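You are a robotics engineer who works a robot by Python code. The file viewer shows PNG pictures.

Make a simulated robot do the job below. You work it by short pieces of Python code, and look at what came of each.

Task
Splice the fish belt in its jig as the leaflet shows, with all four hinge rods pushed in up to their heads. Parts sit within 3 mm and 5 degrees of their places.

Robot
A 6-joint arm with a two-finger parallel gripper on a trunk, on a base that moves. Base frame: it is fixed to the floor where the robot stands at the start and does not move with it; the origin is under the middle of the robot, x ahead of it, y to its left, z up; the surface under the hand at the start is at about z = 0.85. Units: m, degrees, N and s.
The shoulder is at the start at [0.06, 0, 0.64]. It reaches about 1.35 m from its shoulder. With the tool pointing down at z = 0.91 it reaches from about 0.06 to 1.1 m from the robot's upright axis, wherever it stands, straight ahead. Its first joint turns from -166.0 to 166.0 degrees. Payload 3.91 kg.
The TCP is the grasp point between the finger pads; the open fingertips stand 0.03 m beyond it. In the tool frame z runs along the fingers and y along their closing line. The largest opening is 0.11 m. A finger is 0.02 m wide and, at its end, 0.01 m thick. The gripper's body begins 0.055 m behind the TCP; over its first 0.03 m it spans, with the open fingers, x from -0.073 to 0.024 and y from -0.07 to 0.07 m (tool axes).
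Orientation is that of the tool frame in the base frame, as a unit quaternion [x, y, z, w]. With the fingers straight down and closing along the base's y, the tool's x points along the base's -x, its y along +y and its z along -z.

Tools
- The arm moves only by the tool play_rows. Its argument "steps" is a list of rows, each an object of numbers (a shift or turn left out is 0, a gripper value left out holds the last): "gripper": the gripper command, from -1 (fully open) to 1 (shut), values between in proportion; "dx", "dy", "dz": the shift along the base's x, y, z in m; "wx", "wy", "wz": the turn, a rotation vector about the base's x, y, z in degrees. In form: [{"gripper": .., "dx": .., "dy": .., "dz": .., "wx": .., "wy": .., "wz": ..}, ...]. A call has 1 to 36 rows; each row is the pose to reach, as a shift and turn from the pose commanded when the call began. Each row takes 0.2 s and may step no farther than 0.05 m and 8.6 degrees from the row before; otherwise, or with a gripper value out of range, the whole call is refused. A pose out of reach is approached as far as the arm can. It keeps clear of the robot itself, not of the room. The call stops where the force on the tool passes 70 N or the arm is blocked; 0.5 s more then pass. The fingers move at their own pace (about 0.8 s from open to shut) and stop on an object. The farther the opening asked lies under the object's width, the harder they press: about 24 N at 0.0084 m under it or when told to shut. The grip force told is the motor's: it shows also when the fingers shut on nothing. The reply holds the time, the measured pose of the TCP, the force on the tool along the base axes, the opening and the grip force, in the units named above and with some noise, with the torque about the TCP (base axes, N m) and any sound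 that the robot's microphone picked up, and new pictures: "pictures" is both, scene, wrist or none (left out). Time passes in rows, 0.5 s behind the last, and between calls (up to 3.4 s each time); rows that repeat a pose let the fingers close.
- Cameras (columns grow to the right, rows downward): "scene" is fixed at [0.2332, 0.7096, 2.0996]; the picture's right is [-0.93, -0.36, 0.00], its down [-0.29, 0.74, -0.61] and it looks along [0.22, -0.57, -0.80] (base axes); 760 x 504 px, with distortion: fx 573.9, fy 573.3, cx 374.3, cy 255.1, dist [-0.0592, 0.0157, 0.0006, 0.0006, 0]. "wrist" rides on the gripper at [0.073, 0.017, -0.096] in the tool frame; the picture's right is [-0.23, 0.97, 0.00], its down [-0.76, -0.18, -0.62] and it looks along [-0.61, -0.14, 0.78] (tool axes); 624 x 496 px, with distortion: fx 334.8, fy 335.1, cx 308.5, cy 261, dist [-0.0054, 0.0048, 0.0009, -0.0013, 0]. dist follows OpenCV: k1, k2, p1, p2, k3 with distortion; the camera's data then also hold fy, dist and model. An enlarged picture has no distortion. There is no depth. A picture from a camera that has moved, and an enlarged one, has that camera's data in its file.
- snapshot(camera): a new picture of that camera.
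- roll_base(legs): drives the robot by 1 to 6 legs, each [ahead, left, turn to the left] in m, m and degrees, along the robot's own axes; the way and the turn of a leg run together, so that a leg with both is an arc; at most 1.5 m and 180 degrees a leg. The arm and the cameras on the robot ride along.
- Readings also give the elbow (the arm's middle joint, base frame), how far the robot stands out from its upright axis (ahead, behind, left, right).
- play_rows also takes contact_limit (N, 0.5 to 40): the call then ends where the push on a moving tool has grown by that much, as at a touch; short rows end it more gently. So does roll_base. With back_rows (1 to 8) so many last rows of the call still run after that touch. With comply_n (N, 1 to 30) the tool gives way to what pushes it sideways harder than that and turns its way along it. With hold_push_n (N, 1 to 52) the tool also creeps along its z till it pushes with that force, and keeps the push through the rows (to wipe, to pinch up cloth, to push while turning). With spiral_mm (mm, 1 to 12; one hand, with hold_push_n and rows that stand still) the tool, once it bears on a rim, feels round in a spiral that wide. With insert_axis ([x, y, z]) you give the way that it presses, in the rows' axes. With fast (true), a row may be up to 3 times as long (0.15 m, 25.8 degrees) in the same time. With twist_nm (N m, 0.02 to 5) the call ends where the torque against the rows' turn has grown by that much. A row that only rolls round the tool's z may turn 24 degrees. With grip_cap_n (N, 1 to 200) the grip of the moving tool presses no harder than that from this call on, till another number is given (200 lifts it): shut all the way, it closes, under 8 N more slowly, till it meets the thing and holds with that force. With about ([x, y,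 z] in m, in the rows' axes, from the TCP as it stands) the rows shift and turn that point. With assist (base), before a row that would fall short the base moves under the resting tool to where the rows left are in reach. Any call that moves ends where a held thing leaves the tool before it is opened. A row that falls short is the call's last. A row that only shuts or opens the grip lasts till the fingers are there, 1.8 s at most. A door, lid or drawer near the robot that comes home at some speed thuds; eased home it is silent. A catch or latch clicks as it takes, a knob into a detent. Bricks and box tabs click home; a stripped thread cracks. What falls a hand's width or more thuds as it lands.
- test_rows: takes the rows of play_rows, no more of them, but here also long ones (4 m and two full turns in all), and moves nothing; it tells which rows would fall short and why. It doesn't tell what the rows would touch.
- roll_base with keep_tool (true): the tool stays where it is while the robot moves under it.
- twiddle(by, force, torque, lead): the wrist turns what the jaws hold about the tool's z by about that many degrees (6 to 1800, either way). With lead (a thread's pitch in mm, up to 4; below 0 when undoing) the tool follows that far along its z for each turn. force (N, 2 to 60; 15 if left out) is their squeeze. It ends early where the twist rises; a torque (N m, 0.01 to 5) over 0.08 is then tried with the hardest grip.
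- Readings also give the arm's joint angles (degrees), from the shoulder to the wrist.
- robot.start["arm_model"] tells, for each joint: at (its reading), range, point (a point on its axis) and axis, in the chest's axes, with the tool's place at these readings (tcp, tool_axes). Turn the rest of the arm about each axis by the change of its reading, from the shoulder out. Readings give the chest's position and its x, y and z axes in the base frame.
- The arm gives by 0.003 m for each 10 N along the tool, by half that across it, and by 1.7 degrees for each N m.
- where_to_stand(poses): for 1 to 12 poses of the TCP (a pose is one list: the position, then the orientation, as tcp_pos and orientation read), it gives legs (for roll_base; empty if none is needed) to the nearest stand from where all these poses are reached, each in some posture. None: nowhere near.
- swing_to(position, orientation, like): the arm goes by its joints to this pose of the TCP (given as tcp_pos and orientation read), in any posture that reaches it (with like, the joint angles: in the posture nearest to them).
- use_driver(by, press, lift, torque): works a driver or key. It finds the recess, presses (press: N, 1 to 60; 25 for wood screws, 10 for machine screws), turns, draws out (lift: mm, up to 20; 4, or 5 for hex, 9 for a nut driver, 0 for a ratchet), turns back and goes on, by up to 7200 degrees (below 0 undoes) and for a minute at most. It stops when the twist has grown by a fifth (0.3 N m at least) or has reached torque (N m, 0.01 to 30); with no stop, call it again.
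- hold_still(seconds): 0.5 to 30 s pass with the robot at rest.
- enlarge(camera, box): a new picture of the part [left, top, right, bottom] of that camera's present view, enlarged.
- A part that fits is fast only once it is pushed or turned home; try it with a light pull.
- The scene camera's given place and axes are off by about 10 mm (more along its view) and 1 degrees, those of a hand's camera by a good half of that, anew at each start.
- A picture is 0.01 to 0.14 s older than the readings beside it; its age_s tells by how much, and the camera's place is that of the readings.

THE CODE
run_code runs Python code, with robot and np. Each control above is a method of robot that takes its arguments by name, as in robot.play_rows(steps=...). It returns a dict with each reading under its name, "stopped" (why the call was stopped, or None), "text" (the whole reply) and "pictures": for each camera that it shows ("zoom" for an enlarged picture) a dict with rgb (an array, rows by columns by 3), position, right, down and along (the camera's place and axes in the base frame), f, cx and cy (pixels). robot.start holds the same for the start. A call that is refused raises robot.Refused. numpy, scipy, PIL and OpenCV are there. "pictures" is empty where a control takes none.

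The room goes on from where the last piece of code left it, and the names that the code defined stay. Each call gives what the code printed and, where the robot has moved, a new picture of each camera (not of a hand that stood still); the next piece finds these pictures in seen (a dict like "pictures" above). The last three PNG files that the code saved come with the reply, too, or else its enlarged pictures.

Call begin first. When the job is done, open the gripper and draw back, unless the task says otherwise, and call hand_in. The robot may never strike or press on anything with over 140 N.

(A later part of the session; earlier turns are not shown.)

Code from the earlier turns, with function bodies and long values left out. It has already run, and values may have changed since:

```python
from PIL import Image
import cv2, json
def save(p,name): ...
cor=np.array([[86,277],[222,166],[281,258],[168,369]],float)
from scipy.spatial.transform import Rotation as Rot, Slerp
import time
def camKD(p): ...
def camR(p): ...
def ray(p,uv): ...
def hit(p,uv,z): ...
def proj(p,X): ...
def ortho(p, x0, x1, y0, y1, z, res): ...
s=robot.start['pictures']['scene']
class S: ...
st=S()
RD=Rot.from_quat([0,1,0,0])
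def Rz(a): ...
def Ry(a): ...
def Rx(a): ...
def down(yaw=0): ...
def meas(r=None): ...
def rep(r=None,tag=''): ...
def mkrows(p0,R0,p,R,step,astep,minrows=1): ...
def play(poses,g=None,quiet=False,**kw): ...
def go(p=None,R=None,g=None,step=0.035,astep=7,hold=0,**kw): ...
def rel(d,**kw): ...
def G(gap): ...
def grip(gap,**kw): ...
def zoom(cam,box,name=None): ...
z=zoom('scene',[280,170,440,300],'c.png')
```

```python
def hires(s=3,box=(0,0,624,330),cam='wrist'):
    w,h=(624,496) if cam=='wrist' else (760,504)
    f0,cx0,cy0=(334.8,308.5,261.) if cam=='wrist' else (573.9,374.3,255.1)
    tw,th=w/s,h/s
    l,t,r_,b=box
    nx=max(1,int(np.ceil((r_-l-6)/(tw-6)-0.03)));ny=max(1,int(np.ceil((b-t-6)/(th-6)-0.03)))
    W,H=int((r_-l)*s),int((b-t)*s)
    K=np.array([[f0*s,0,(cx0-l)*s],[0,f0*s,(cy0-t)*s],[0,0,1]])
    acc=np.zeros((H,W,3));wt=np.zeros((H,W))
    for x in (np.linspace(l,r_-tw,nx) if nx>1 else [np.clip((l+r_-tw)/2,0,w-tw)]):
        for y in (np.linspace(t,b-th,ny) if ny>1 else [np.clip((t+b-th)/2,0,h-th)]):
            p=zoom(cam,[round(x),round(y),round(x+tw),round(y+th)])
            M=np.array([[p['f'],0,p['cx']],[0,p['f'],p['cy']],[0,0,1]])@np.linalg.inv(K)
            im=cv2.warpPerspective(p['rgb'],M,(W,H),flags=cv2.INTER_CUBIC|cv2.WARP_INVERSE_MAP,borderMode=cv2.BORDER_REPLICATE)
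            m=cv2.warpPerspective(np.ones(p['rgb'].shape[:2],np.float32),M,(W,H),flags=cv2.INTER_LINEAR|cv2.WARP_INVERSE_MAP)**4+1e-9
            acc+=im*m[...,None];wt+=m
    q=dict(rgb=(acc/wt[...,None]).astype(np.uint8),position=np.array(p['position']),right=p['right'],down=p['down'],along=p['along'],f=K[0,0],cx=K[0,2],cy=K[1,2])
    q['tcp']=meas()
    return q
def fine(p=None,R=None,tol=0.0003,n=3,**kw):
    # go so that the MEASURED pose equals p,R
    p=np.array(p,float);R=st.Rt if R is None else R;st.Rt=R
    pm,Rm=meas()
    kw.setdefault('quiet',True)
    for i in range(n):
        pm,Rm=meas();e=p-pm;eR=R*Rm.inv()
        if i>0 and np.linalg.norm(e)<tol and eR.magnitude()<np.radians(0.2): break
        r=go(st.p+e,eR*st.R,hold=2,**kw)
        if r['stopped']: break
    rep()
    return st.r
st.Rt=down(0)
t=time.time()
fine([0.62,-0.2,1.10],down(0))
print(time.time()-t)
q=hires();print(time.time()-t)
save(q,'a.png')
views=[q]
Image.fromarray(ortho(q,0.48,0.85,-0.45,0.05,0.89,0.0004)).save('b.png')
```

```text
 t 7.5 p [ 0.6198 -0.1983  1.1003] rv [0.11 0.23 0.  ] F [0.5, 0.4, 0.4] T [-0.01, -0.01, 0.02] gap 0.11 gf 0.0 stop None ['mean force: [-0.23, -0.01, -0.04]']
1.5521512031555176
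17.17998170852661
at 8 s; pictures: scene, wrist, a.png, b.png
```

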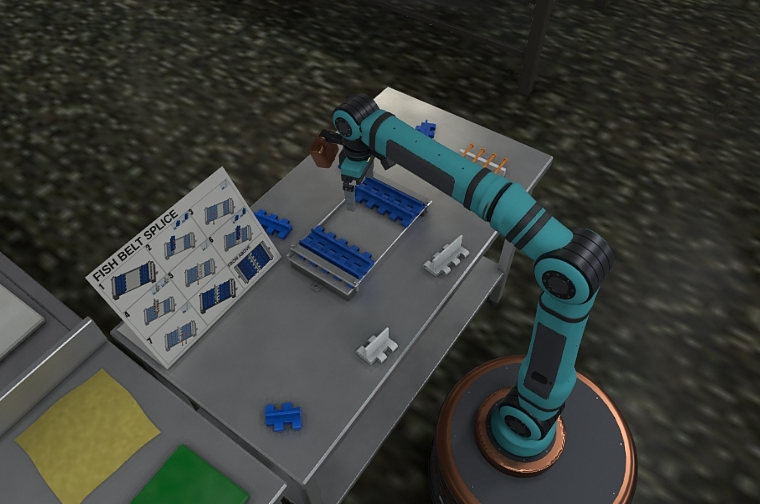

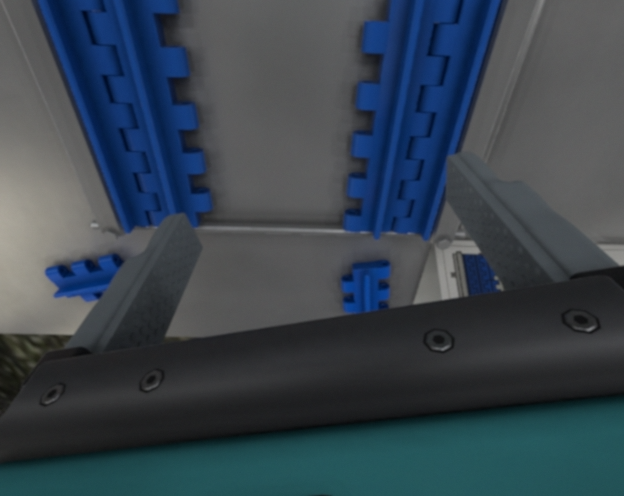

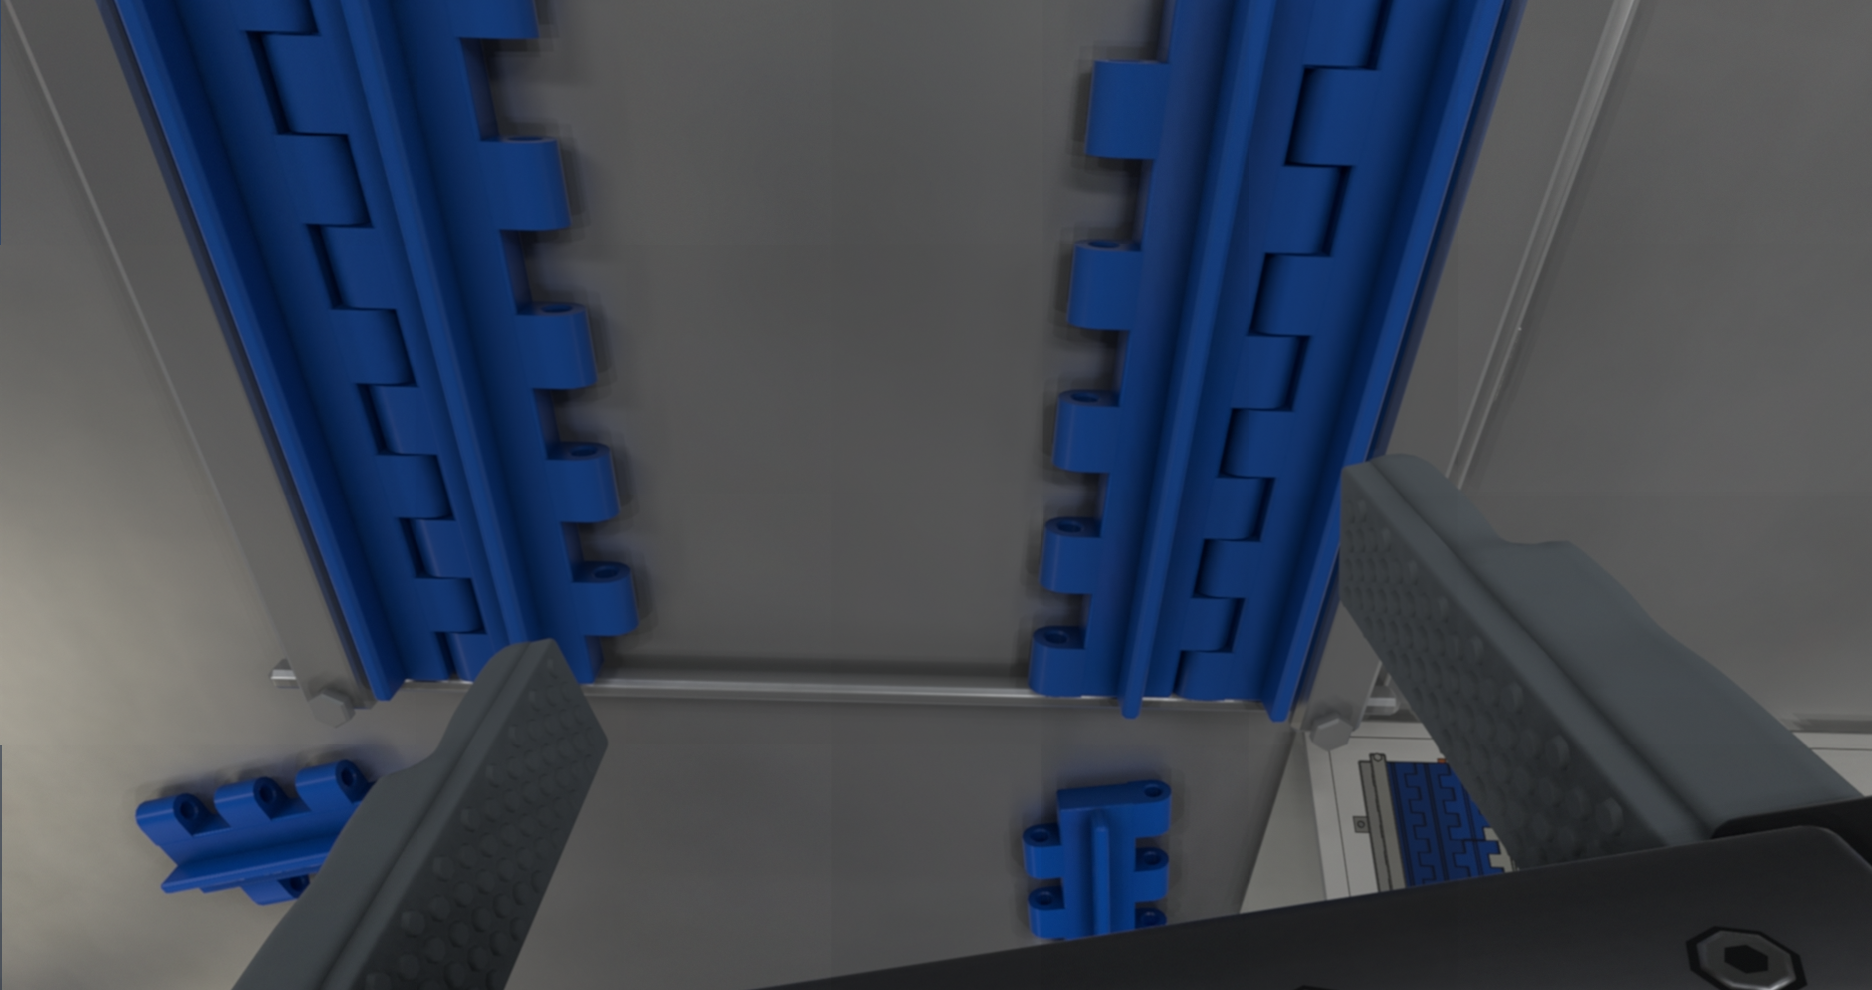

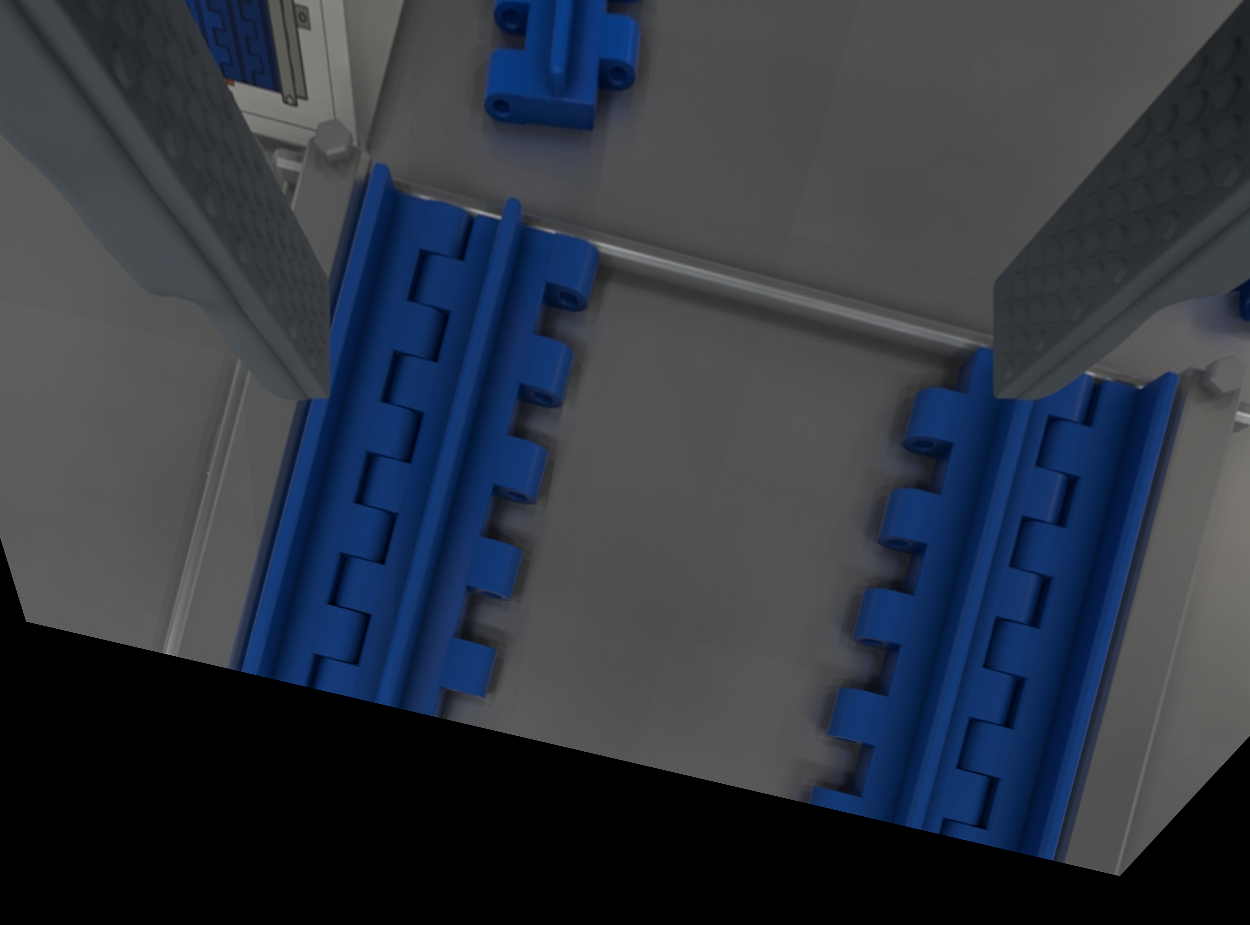

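```python
print(st.p)
for d in [(0,0,0),(0,-.001,0),(0,-.001,0),(0,-.001,0),(0,-.001,0),(0,.001,0),(0,.001,0),(0,.001,0),(0,.001,0),(0,.001,0),(0,.001,0),(.001,0,0),(.001,0,0),(.001,0,0),(-.001,0,0),(-.001,0,0),(-.001,0,0),(0,0,.001),(0,0,.001),(0,0,-.001),(0,0,-.001)]:
    r=rel(d,hold=2,quiet=True); p,R=meas(); print(d,st.p,p,(p-st.p)*1000,(R*RD.inv()).as_rotvec(degrees=True).round(2),r['chest position'],r['joint angles'])
```

```text
[ 0.6219 -0.1985  1.1007]
(0, 0, 0) [ 0.6219 -0.1985  1.1007] [ 0.6196 -0.1985  1.1001] [-2.3  0.  -0.6] [0.11 0.23 0.  ] [0.0616, -0.0005, 0.6389] [19.6, 0.1, 0.0, 86.9, 0.0, 93.1, -19.5]
(0, -0.001, 0) [ 0.6219 -0.1995  1.1007] [ 0.6199 -0.2002  1.101 ] [-2.  -0.7  0.3] [0.11 0.23 0.  ] [0.0616, -0.0006, 0.6389] [19.7, 0.2, 0.0, 86.8, 0.0, 93.2, -19.7]
(0, -0.001, 0) [ 0.6219 -0.2005  1.1007] [ 0.6199 -0.2011  1.1001] [-2.  -0.6 -0.6] [0.11 0.23 0.  ] [0.0616, -0.0006, 0.6389] [19.8, 0.2, 0.0, 86.8, 0.0, 93.1, -19.8]
(0, -0.001, 0) [ 0.6219 -0.2015  1.1007] [ 0.6199 -0.2011  1.1001] [-2.   0.4 -0.6] [0.11 0.23 0.  ] [0.0616, -0.0006, 0.6389] [19.8, 0.2, 0.0, 86.8, 0.0, 93.1, -19.8]
(0, -0.001, 0) [ 0.6219 -0.2025  1.1007] [ 0.621  -0.2038  1.101 ] [-0.9 -1.3  0.3] [0.11 0.23 0.  ] [0.0616, -0.0006, 0.6389] [20.0, 0.3, 0.0, 86.6, 0.0, 93.2, -19.9]
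(0, 0.001, 0) [ 0.6219 -0.2015  1.1007] [ 0.6205 -0.202   1.1003] [-1.4 -0.5 -0.4] [0.11 0.23 0.  ] [0.0616, -0.0006, 0.6389] [19.9, 0.3, 0.0, 86.7, 0.0, 93.2, -19.9]
(0, 0.001, 0) [ 0.6219 -0.2005  1.1007] [ 0.6203 -0.2009  1.1009] [-1.6 -0.4  0.2] [0.11 0.23 0.  ] [0.0616, -0.0005, 0.6389] [19.7, 0.2, 0.0, 86.8, 0.0, 93.2, -19.7]
(0, 0.001, 0) [ 0.6219 -0.1995  1.1007] [ 0.6211 -0.1996  1.1   ] [-0.8 -0.1 -0.7] [0.11 0.23 0.  ] [0.0616, -0.0005, 0.6389] [19.6, 0.2, 0.0, 86.8, 0.0, 93.2, -19.6]
(0, 0.001, 0) [ 0.6219 -0.1985  1.1007] [ 0.6211 -0.1997  1.1   ] [-0.8 -1.2 -0.7] [0.11 0.23 0.  ] [0.0616, -0.0005, 0.6389] [19.6, 0.2, 0.0, 86.8, 0.0, 93.2, -19.6]
(0, 0.001, 0) [ 0.6219 -0.1975  1.1007] [ 0.6212 -0.1986  1.1005] [-0.7 -1.1 -0.2] [0.11 0.23 0.  ] [0.0616, -0.0005, 0.6389] [19.5, 0.2, 0.0, 86.8, 0.0, 93.2, -19.5]
(0, 0.001, 0) [ 0.6219 -0.1965  1.1007] [ 0.6213 -0.1965  1.1012] [-0.6  0.   0.5] [0.11 0.23 0.  ] [0.0616, -0.0005, 0.6389] [19.4, 0.2, 0.0, 86.8, 0.0, 93.2, -19.4]
(0.001, 0, 0) [ 0.6229 -0.1965  1.1007] [ 0.6213 -0.1965  1.1012] [-1.6  0.   0.5] [0.11 0.23 0.  ] [0.0616, -0.0005, 0.6389] [19.4, 0.2, 0.0, 86.8, 0.0, 93.2, -19.4]
(0.001, 0, 0) [ 0.6239 -0.1965  1.1007] [ 0.6221 -0.1971  1.1017] [-1.8 -0.6  1. ] [0.11 0.23 0.  ] [0.0616, -0.0005, 0.6389] [19.3, 0.3, 0.0, 86.6, 0.0, 93.3, -19.3]
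(0.001, 0, 0) [ 0.6249 -0.1965  1.1007] [ 0.6245 -0.1975  1.1011] [-0.4 -1.   0.4] [0.11 0.23 0.  ] [0.0616, -0.0006, 0.6389] [19.4, 0.4, 0.0, 86.5, 0.0, 93.2, -19.3]
(-0.001, 0, 0) [ 0.6239 -0.1965  1.1007] [ 0.6233 -0.197   1.0999] [-0.6 -0.5 -0.8] [0.11 0.23 0.  ] [0.0616, -0.0005, 0.6389] [19.3, 0.3, 0.0, 86.6, 0.0, 93.2, -19.3]
(-0.001, 0, 0) [ 0.6229 -0.1965  1.1007] [ 0.6222 -0.1968  1.1019] [-0.7 -0.3  1.2] [0.11 0.23 0.  ] [0.0616, -0.0005, 0.6389] [19.4, 0.3, 0.0, 86.6, 0.0, 93.2, -19.4]
(-0.001, 0, 0) [ 0.6219 -0.1965  1.1007] [ 0.6208 -0.1985  1.1013] [-1.1 -2.   0.6] [0.11 0.23 0.  ] [0.0615, -0.0005, 0.6389] [19.5, 0.2, 0.0, 86.7, 0.0, 93.2, -19.5]
(0, 0, 0.001) [ 0.6219 -0.1965  1.1017] [ 0.6211 -0.196   1.1022] [-0.8  0.5  0.5] [0.11 0.23 0.  ] [0.0616, -0.0005, 0.6389] [19.4, 0.2, 0.0, 86.6, 0.0, 93.3, -19.4]
(0, 0, 0.001) [ 0.6219 -0.1965  1.1027] [ 0.6208 -0.1978  1.1035] [-1.1 -1.3  0.8] [0.11 0.23 0.  ] [0.0616, -0.0005, 0.6389] [19.4, 0.2, 0.0, 86.5, 0.0, 93.4, -19.4]
(0, 0, -0.001) [ 0.6219 -0.1965  1.1017] [ 0.6214 -0.1971  1.1011] [-0.5 -0.6 -0.6] [0.11 0.23 0.  ] [0.0616, -0.0005, 0.6389] [19.4, 0.1, 0.0, 86.7, 0.0, 93.3, -19.3]
(0, 0, -0.001) [ 0.6219 -0.1965  1.1007] [ 0.6213 -0.1976  1.1018] [-0.6 -1.1  1.1] [0.11 0.23 0.  ] [0.0616, -0.0005, 0.6389] [19.5, 0.1, 0.0, 86.7, 0.0, 93.3, -19.4]
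at 22 s; pictures: scene, wrist
```

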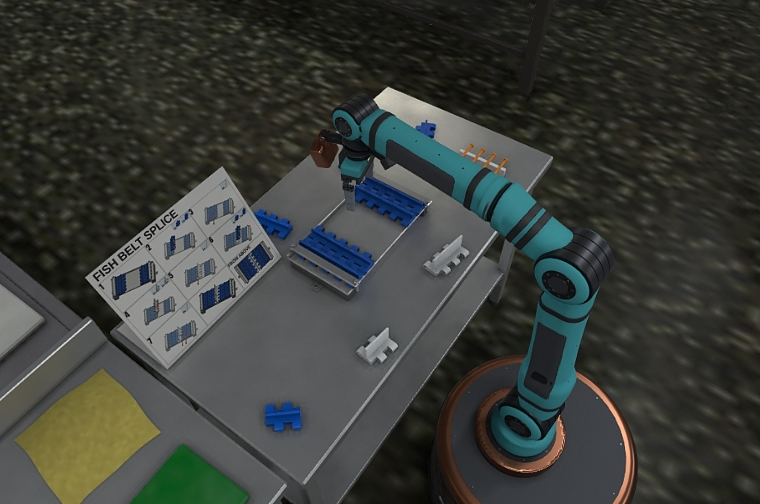

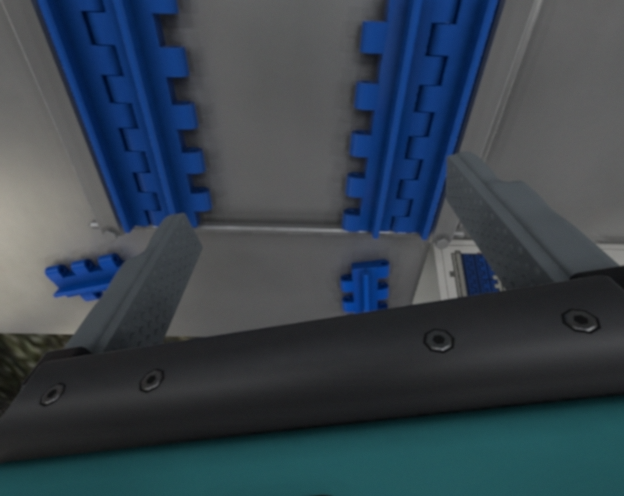

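```python
bl,br=hit(s,[cor[3],cor[2]],0.852)
e=(br-bl)/np.linalg.norm(br-bl)
o,d=ray(s,[cor[0],cor[1]])
tl=o+d[0]*((bl-o)@e/(d[0]@e));tr=o+d[1]*((br-o)@e/(d[1]@e))
print(bl,br,tl,tr,np.linalg.norm(br-bl),np.linalg.norm(tl-bl))
CN=np.array([0.073,0.017,-0.096])
w0=robot.start['pictures']['wrist']
Rc_t=Rot.from_quat(robot.start['orientation']).as_matrix().T@camR(w0);print(Rc_t)
def lookpose(target,R,dist,uv=(308,170)):
    dcam=np.array([(uv[0]-308.5)/334.8,(uv[1]-261)/335.1,1]);dcam/=np.linalg.norm(dcam)
    dw=R.apply(Rc_t@dcam)
    return np.array(target)-dw*dist-R.apply(CN)
LC=(bl+br+tl+tr)/4;print(LC)
nL=np.cross(br-bl,tl-bl);nL/=np.linalg.norm(nL);print(nL)
cal=[]
for yaw,pit,rol,dist in [(0,-25,0,0.42),(0,-45,0,0.40),(-35,-30,0,0.42),(-55,-20,0,0.42),(35,-30,0,0.42),(55,-20,0,0.44),(0,-25,25,0.40),(0,-25,-25,0.40),(0,-5,0,0.42),(0,-30,0,0.33)]:
    R=Rz(yaw)*Ry(pit)*Rx(rol)*RD
    p=lookpose(LC,R,dist)
    pts=[p+R.apply(v) for v in ([0,0.06,0.03],[0,-0.06,0.03],[-0.073,0.07,-0.055],[-0.073,-0.07,-0.055],[-0.16,0,-0.12])]
    print(yaw,pit,rol,p,min((np.array(pts)-LC)@nL).round(3))
    cal.append((p,R))
```

```text
[0.9122 0.3199 0.852 ] [ 0.808  -0.0769  0.852 ] [1.0588 0.2814 1.109 ] [ 0.9525 -0.1149  1.1137] 0.41031485994036526 0.2983678026611445
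[[-0.2268 -0.7606 -0.6085]
 [ 0.9739 -0.1793 -0.1387]
 [-0.0036 -0.624   0.7814]]
[0.9329 0.1024 0.9817]
[-0.8331  0.2189  0.5079]
0 -25 0 [0.7292 0.1225 1.206 ] 0.251
0 -45 0 [0.6832 0.1207 1.1153] 0.238
-35 -30 0 [0.7622 0.2464 1.1874] 0.235
-55 -20 0 [0.8442 0.2641 1.2229] 0.177
35 -30 0 [ 0.7391 -0.0088  1.1874] 0.181
55 -20 0 [ 0.802  -0.0464  1.2375] 0.141
0 -25 25 [0.7515 0.0044 1.1766] 0.177
0 -25 -25 [0.758  0.2335 1.1626] 0.233
0 -5 0 [0.8182 0.1225 1.2621] 0.186
0 -30 0 [0.7819 0.1145 1.1333] 0.167
at 22 s; pictures: none, as the robot has not moved
```

```python
def testgo(p,R):
    d=np.array(p)-st.p;w=(R*st.R.inv()).as_rotvec(degrees=True)
    return robot.test_rows(steps=[dict(dx=float(d[0]),dy=float(d[1]),dz=float(d[2]),wx=float(w[0]),wy=float(w[1]),wz=float(w[2]))])
go([0.62,-0.1,1.22],quiet=True)
cv=[]
for p,R in cal[:5]:
    t=testgo(p,R);print(t['text'][:200])
    go(p,R,hold=3)
    st.r=robot.hold_still(seconds=0.5)
    cv.append(hires(2,(0,0,624,330)))
Image.fromarray(np.vstack([cv2.resize(q['rgb'],None,fx=.5,fy=.5) for q in cv])).save('a.png')
```

```text
every row is in reach
 t 27.0 p [0.7277 0.125  1.2055] rv [  0.   -24.96   0.35] F [-0.7, -0.5, -0.4] T [0.02, 0.0, -0.01] gap 0.11 gf 0.0 stop None ['mean force: [0.1, 0.31, 0.0]']
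every row is in reach
 t 28.8 p [0.6821 0.1179 1.1152] rv [  0.24 -45.03   0.  ] F [0.4, -0.3, 0.5] T [0.04, -0.01, 0.01] gap 0.11 gf 0.1 stop None ['mean force: [0.12, -0.1, -0.3]']
every row is in reach
 t 32.0 p [0.7618 0.2472 1.1875] rv [ -8.83 -29.31 -34.14] F [-0.1, -1.0, 0.3] T [-0.05, -0.02, -0.03] gap 0.11 gf 0.0 stop None ['mean force: [-0.26, 0.12, 0.37]']
every row is in reach
 t 34.0 p [0.842  0.2647 1.2227] rv [ -9.82 -18.92 -54.6 ] F [0.9, 0.1, 0.6] T [-0.02, 0.03, -0.02] gap 0.11 gf 0.1 stop None ['mean force: [-0.62, 0.42, 0.75]']
every row is in reach
 t 38.5 p [ 0.7379 -0.0086  1.189 ] rv [  9.42 -29.07  34.25] F [0.3, 0.0, 0.1] T [0.0, -0.01, 0.01] gap 0.11 gf 0.0 stop None ['mean force: [-0.04, -0.23, -0.04]']
at 39 s; pictures: scene, wrist, a.png
```

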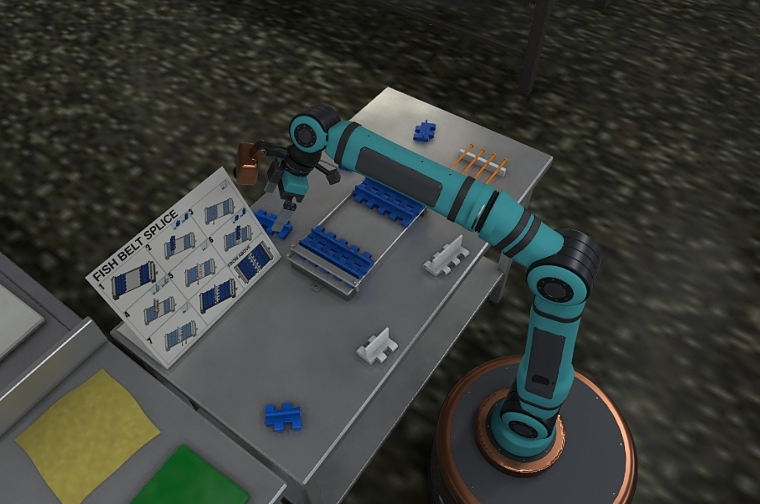

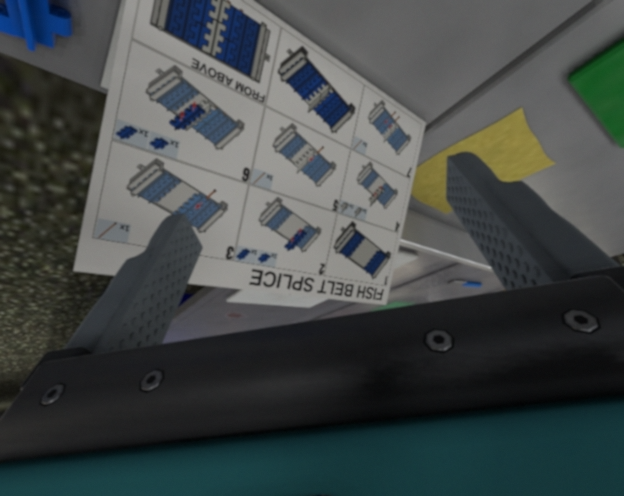

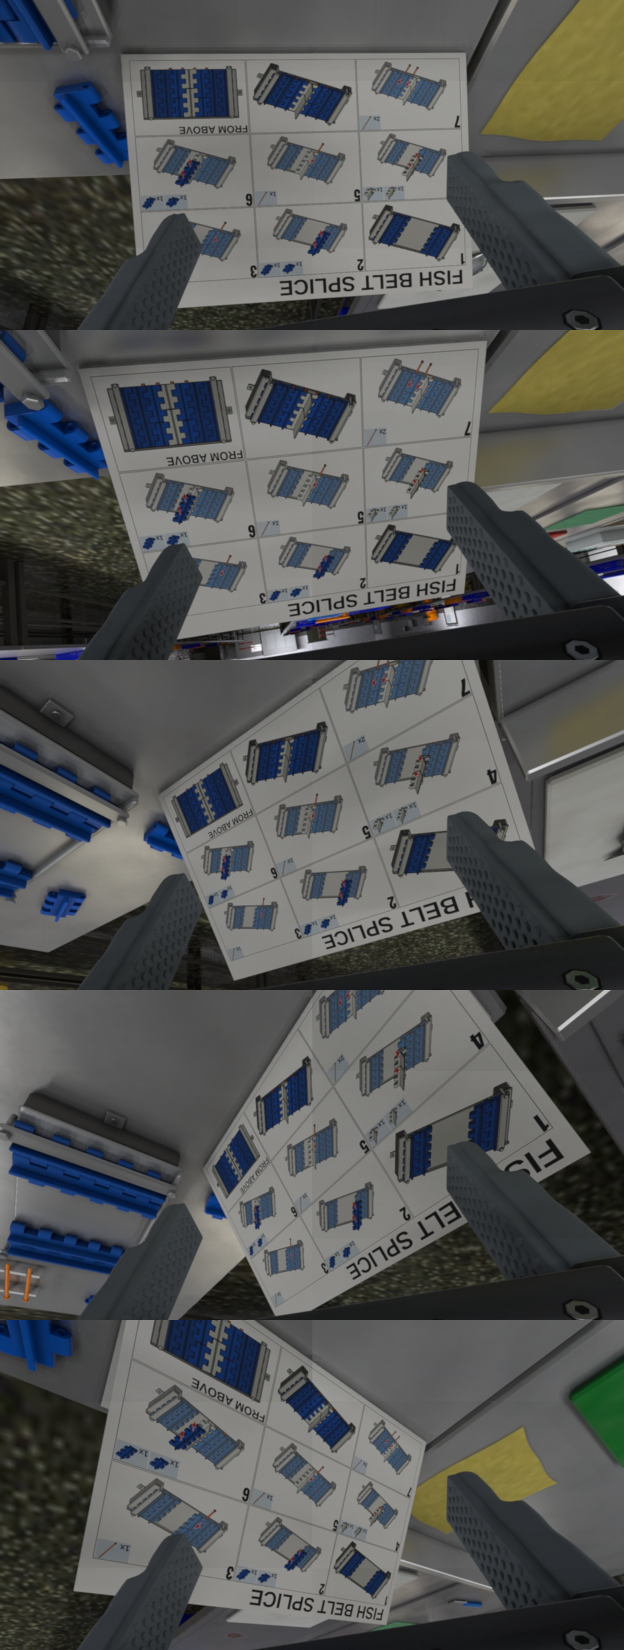

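```python
for p,R in cal[5:]:
    t=testgo(p,R)
    if 'every row' not in t['text']: print(t['text']);continue
    go(p,R,hold=3)
    st.r=robot.hold_still(seconds=0.5)
    cv.append(hires(2,(0,0,624,330)))
go([0.62,-0.1,1.2],down(0),quiet=True)
import pickle
pickle.dump(cv,open('cv.pkl','wb'))
from scipy.optimize import least_squares
# rectify each view on the nominal leaflet plane, track against view 0
eu=e;ev=np.cross(nL,eu);ev/=np.linalg.norm(ev)
res=0.0004;NW,NH=1100,820
def planeH(q):
    K,_=camKD(q);Rm=camR(q)
    O=LC-eu*res*NW/2+ev*res*NH/2
    return K@Rm.T@np.c_[eu*res,-ev*res,O-q['position']]
rect=[cv2.cvtColor(cv2.warpPerspective(q['rgb'],planeH(q),(NW,NH),flags=cv2.INTER_CUBIC|cv2.WARP_INVERSE_MAP),cv2.COLOR_RGB2GRAY) for q in cv]
sift=cv2.SIFT_create(contrastThreshold=0.01)
kd=[sift.detectAndCompute(im,None) for im in rect]
obs=[]
pts0=cv2.goodFeaturesToTrack(rect[0],500,0.03,14).reshape(-1,2)
pts0=pts0[(pts0[:,0]>60)&(pts0[:,0]<NW-60)&(pts0[:,1]>60)&(pts0[:,1]<NH-60)]
for i,q in enumerate(cv):
    m=cv2.BFMatcher().knnMatch(kd[0][1],kd[i][1],k=2)
    a=np.array([kd[0][0][x.queryIdx].pt for x,y in m if x.distance<0.75*y.distance]);b=np.array([kd[i][0][x.trainIdx].pt for x,y in m if x.distance<0.75*y.distance])
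    k=np.linalg.norm(a-b,axis=1)<60
    if i: k&=np.linalg.norm(a-b,axis=1)>0
    Hh,inl=cv2.findHomography(a[k],b[k],cv2.RANSAC,1.5)
    Ht=planeH(q)@Hh
    im=cv2.cvtColor(cv2.warpPerspective(q['rgb'],Ht,(NW,NH),flags=cv2.INTER_CUBIC|cv2.WARP_INVERSE_MAP),cv2.COLOR_RGB2GRAY)
    def nrm(x):
        x=cv2.GaussianBlur(x.astype(np.float32),(0,0),1.2);x=x-cv2.GaussianBlur(x,(0,0),8);return np.clip(128+x*2.5,0,255).astype(np.uint8)
    p1,s1,er=cv2.calcOpticalFlowPyrLK(nrm(rect[0]),nrm(im),pts0.reshape(-1,1,2),None,winSize=(25,25),maxLevel=0)
    p1=p1.reshape(-1,2);ok=(s1.ravel()>0)&(np.linalg.norm(p1-pts0,axis=1)<1.2)&(er.ravel()<10)
    H2,in2=cv2.findHomography(pts0[ok],p1[ok],cv2.RANSAC,0.5)
    idx=np.where(ok)[0][in2.ravel()>0]
    uv=cv2.perspectiveTransform(p1[idx].reshape(-1,1,2).astype(float),Ht).reshape(-1,2)
    print(i,inl.sum(),ok.sum(),len(idx));obs.append((idx,uv))
```

```text
t 40.5 p [ 0.8028 -0.0452  1.2383] rv [  9.57 -18.19  54.34] F [0.2, 0.9, -0.2] T [-0.01, -0.01, -0.03] gap 0.11 gf 0.0 stop None ['mean force: [-0.52, -0.21, 0.45]']
 t 43.3 p [0.7511 0.0065 1.1774] rv [ 24.93 -24.7    5.36] F [0.3, -1.0, -0.5] T [0.0, 0.02, -0.04] gap 0.11 gf 0.2 stop None ['mean force: [0.25, 0.42, 0.19]']
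 t 47.1 p [0.7571 0.2329 1.1626] rv [-24.56 -24.8   -5.35] F [0.1, -0.3, 0.0] T [0.0, -0.01, 0.01] gap 0.11 gf 0.0 stop None ['mean force: [-0.01, -0.04, 0.11]']
 t 50.0 p [0.8155 0.1214 1.2628] rv [-0.23 -5.16  0.23] F [-0.6, 0.0, 0.6] T [0.06, -0.03, -0.03] gap 0.11 gf 0.0 stop None ['mean force: [-0.16, -0.31, 0.55]']
 t 52.1 p [0.7813 0.1166 1.1327] rv [  0.   -29.91   0.  ] F [0.0, 0.2, -0.4] T [0.01, 0.03, 0.01] gap 0.11 gf 0.0 stop None ['mean force: [0.34, 0.04, -0.68]']
0 3830 443 443
1 1148 427 426
2 830 400 399
3 676 344 325
4 853 394 386
5 618 358 317
6 1012 409 405
7 949 414 413
8 1028 428 428
9 798 412 412
at 55 s; pictures: scene, wrist, 147_zoom.png, 148_zoom.png, 149_zoom.png
```

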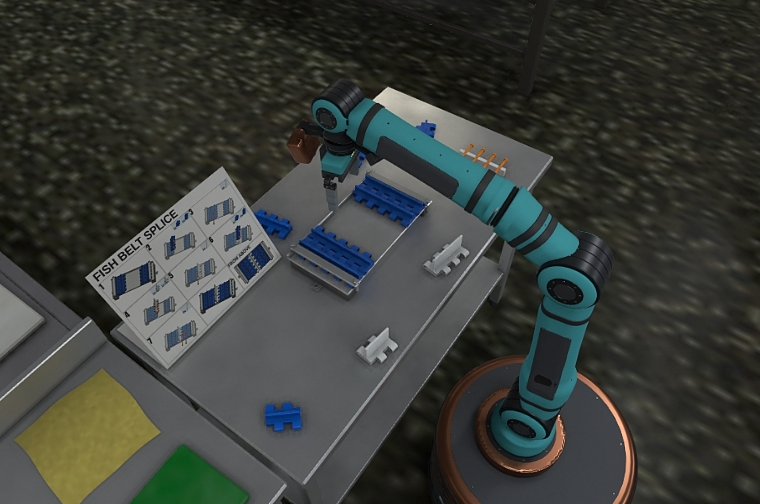

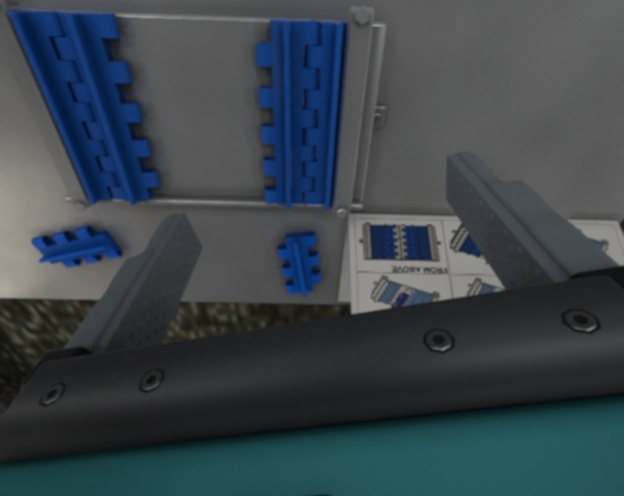

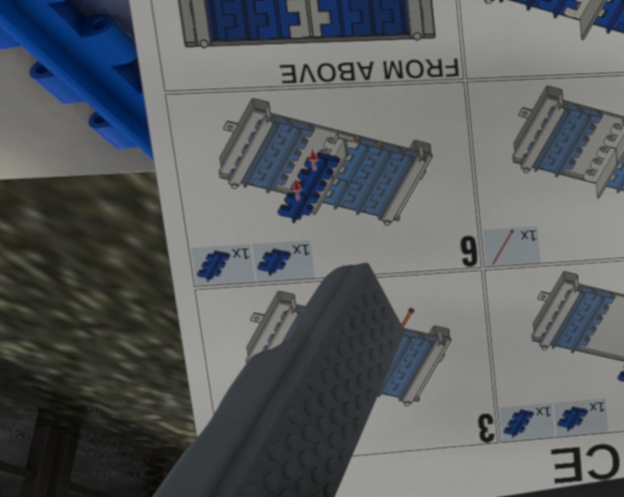

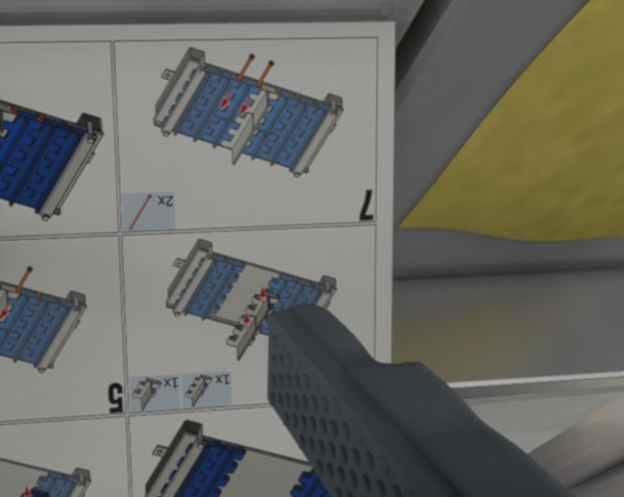

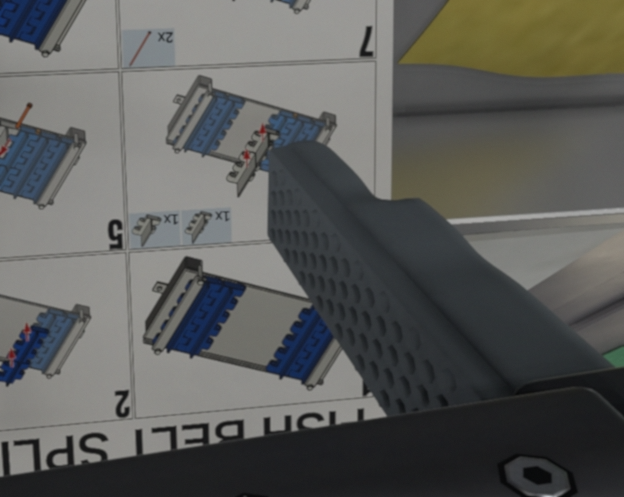

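```python
def corr(q,h):
    Rm=Rot.from_matrix(camR(q)).as_matrix()
    R2=Rm@Rot.from_rotvec(h[3:6]).as_matrix()
    q2=dict(q);q2['position']=np.array(q['position'])+Rm@h[:3];q2['right'],q2['down'],q2['along']=R2.T
    if len(h)>6: q2['f']=q['f']*(1+h[6])
    return q2
def tri(qs,obs,N):
    A=np.zeros((N,3,3));b=np.zeros((N,3))
    for q,(idx,uv) in zip(qs,obs):
        o,d=ray(q,uv);d/=np.linalg.norm(d,axis=1)[:,None]
        M=np.eye(3)-d[:,:,None]*d[:,None,:]
        A[idx]+=M;b[idx]+=M@o
    return np.linalg.solve(A+1e-12*np.eye(3),b[...,None])[...,0]
cnt=np.zeros(len(pts0));
for idx,uv in obs: cnt[idx]+=1
obs2=[(idx[cnt[idx]>=6],uv[cnt[idx]>=6]) for idx,uv in obs]
def resid(h):
    qs=[corr(q,h) for q in cv];X=tri(qs,obs2,len(pts0))
    return np.concatenate([(proj(q,X[idx])-uv).ravel() for q,(idx,uv) in zip(qs,obs2)])
for n in (6,7):
    so=least_squares(resid,np.zeros(n),x_scale=0.001,diff_step=None)
    print(so.x[:3]*1000,np.degrees(so.x[3:6]),so.x[6:],np.sqrt(np.mean(so.fun**2)),np.sqrt(np.mean(resid(np.zeros(6))**2)))
    qs=[corr(q,so.x) for q in cv];X=tri(qs,obs2,len(pts0))
    for q,(idx,uv) in zip(qs,obs2):
        ee=proj(q,X[idx])-uv;print(ee.mean(0).round(2),ee.std(0).round(2))
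    if n==6: HE=so.x.copy()
Image.fromarray(np.zeros((8,8,3),np.uint8)).save('a.png')
```

```text
[ 0.6195  8.3672 -2.8907] [ 0.3931 -0.4949 -0.3929] [] 1.042447409110519 2.524002841206826
[ 0.36 -0.71] [0.18 0.14]
[-0.5  -0.34] [0.31 0.46]
[ 0.2  -1.27] [0.41 0.57]
[ 1.32 -0.58] [0.31 0.71]
[1.63 0.1 ] [0.22 0.21]
[0.58 0.5 ] [0.37 0.24]
[-1.07  2.15] [0.26 0.52]
[-1.13 -0.03] [0.51 0.53]
[-1.48 -0.53] [0.18 0.41]
[0.87 0.72] [0.27 0.19]
[ 0.5994  8.2176 -2.7649] [ 0.3303 -0.4908 -0.3958] [-0.0037] 1.041369229315232 2.524002841206826
[ 0.36 -0.71] [0.17 0.13]
[-0.51 -0.33] [0.31 0.46]
[ 0.21 -1.28] [0.42 0.6 ]
[ 1.3 -0.6] [0.31 0.72]
[1.62 0.09] [0.21 0.24]
[0.58 0.48] [0.38 0.29]
[-1.09  2.14] [0.26 0.52]
[-1.12 -0.01] [0.51 0.53]
[-1.47 -0.53] [0.18 0.41]
[0.87 0.73] [0.25 0.18]
at 55 s; pictures: a.png
```

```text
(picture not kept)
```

```python
go([0.62,-0.12,1.0],down(-14),quiet=True,hold=2)
st.r=robot.hold_still(seconds=0.5)
seq=[]
box=[300,60,456,184]
seq.append((st.p.copy(),meas(),zoom('wrist',box)))
for d in [(0,-.001,0),(0,-.001,0),(0,-.001,0),(0,.001,0),(0,.001,0),(0,.001,0),(.001,0,0),(.001,0,0),(.001,0,0),(-.001,0,0),(-.001,0,0),(-.001,0,0),(0,0,.001),(0,0,-.001)]:
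    rel(d,hold=3,quiet=True);seq.append((st.p.copy(),meas(),zoom('wrist',box)))
save(seq[0][2],'a.png')
def gray(q): return cv2.cvtColor(q['rgb'],cv2.COLOR_RGB2GRAY)
g0=gray(seq[0][2]);P0=cv2.goodFeaturesToTrack(g0[:, :520],30,0.1,10)
X0=hit(corr(seq[0][2],HE),P0.reshape(-1,2),0.895)
for c,m,q in seq:
    P1,s1,_=cv2.calcOpticalFlowPyrLK(g0,gray(q),P0,None,winSize=(31,31),maxLevel=3)
    X1=hit(corr(q,HE),P1.reshape(-1,2),0.895)
    print('cmd',((c-seq[0][0])*1000).round(1),'read',((m[0]-seq[0][1][0])*1000).round(1),'apparent shift of the jig',(np.median(X1-X0,0)*1000).round(2))
```

```text
cmd [0. 0. 0.] read [0. 0. 0.] apparent shift of the jig [0. 0. 0.]
cmd [ 0. -1.  0.] read [ 0.2 -0.8 -0.2] apparent shift of the jig [-0.14  0.06  0.  ]
cmd [ 0. -2.  0.] read [-1.  -2.1  0.8] apparent shift of the jig [ 0.78 -1.14  0.  ]
cmd [ 0. -3.  0.] read [ 0.4 -3.4  0. ] apparent shift of the jig [ 0.39 -0.62  0.  ]
cmd [ 0. -2.  0.] read [-0.2 -2.4 -0.2] apparent shift of the jig [ 0.46 -0.58  0.  ]
cmd [ 0. -1.  0.] read [-1.3 -0.7 -0.5] apparent shift of the jig [-0.23 -0.36  0.  ]
cmd [0. 0. 0.] read [-1.3 -0.7 -0.5] apparent shift of the jig [-0.25 -0.41  0.  ]
cmd [1. 0. 0.] read [ 0.3 -0.3  1.3] apparent shift of the jig [ 0.72 -0.02  0.  ]
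cmd [2. 0. 0.] read [ 0.4 -0.4  1.1] apparent shift of the jig [ 0.61 -0.16  0.  ]
cmd [3. 0. 0.] read [ 2.1 -2.   1.3] apparent shift of the jig [ 0.6  -0.44  0.  ]
cmd [2. 0. 0.] read [ 1.7 -1.7  1.1] apparent shift of the jig [ 0.62 -0.47  0.  ]
cmd [1. 0. 0.] read [-0.2 -0.7  0.1] apparent shift of the jig [-0.2   0.37  0.  ]
cmd [0. 0. 0.] read [-1.4  0.   1.3] apparent shift of the jig [1.61 0.4  0.  ]
cmd [0. 0. 1.] read [-2.1 -0.7  1.9] apparent shift of the jig [ 2.21 -0.86  0.  ]
cmd [ 0.  0. -0.] read [-1.3 -2.  -0.3] apparent shift of the jig [ 0.91 -0.53  0.  ]
at 71 s; pictures: scene, wrist, a.png
```

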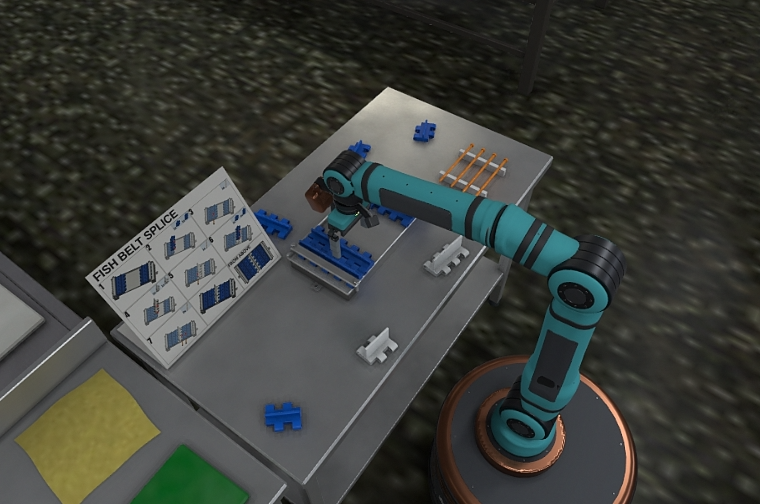

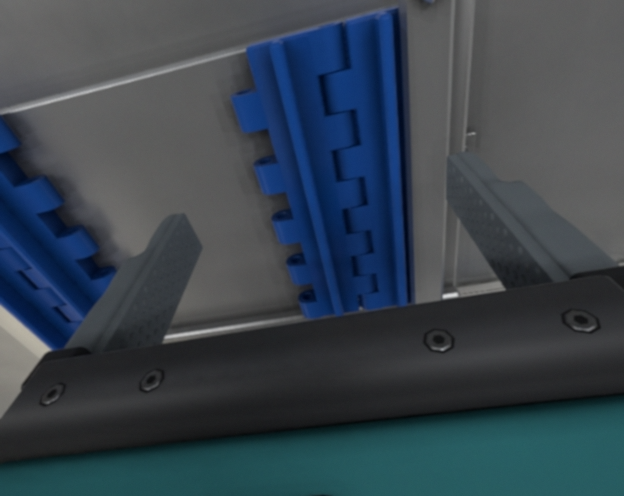

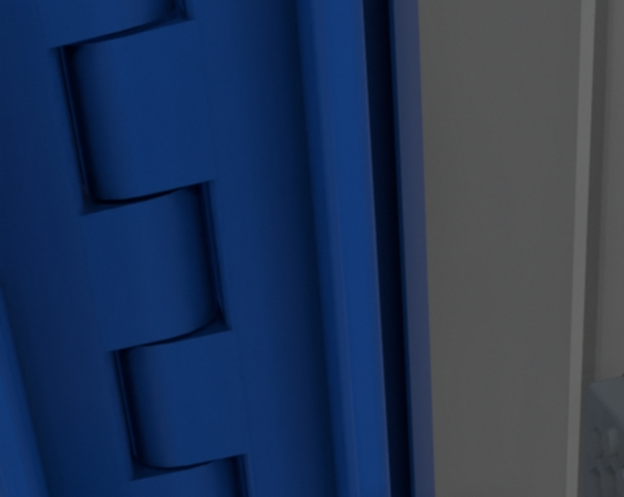

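```python
def shot(s=3,box=(0,0,624,330),name=None):
    st.r=robot.hold_still(seconds=0.5)
    q=corr(hires(s,box),HE)
    if name: save(q,name)
    return q
jv=[]
JC=np.array([0.63,-0.22,0.89])
for i,(R,tg,dist,uv) in enumerate([(Rz(-14)*Ry(-25)*RD,[0.56,-0.2,0.89],0.30,(320,170)),(down(-14),[0.61,-0.21,0.89],0.30,(320,150)),(down(-70),[0.63,-0.24,0.89],0.30,(320,150))]):
    p=lookpose(tg,R,dist,uv);print(p,p+R.apply([0,0,0.03]),p+R.apply(CN))
    go(st.p+[0,0,0.05],quiet=True)
    go(p,R,hold=2)
    jv.append(shot(name='abc'[i]+'.png'))
```

```text
[ 0.4464 -0.1723  1.0331] [ 0.4587 -0.1754  1.0059] [ 0.3469 -0.13    1.0892]
 t 73.1 p [ 0.4438 -0.1729  1.0325] rv [ -2.89 -25.12 -13.55] F [-0.6, -0.5, 0.2] T [0.0, 0.01, 0.03] gap 0.11 gf 0.0 stop None ['mean force: [-0.49, -0.52, -0.33]']
[ 0.5793 -0.2064  1.0752] [ 0.5793 -0.2064  1.0452] [ 0.5125 -0.1722  1.1712]
 t 75.9 p [ 0.5752 -0.2082  1.077 ] rv [  0.     0.11 -13.89] F [-0.4, 0.4, -0.3] T [0.02, -0.02, -0.01] gap 0.11 gf 0.0 stop None ['mean force: [0.61, 0.08, 0.55]']
[ 0.6158 -0.2125  1.0752] [ 0.6158 -0.2125  1.0452] [ 0.6068 -0.1381  1.1712]
 t 79.3 p [ 0.6145 -0.2135  1.0756] rv [ -0.12   0.   -70.05] F [0.1, -0.6, 0.4] T [-0.03, -0.01, 0.01] gap 0.11 gf 0.0 stop None ['mean force: [-0.05, 0.05, -0.33]']
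at 80 s; pictures: scene, wrist, a.png, b.png, c.png
```

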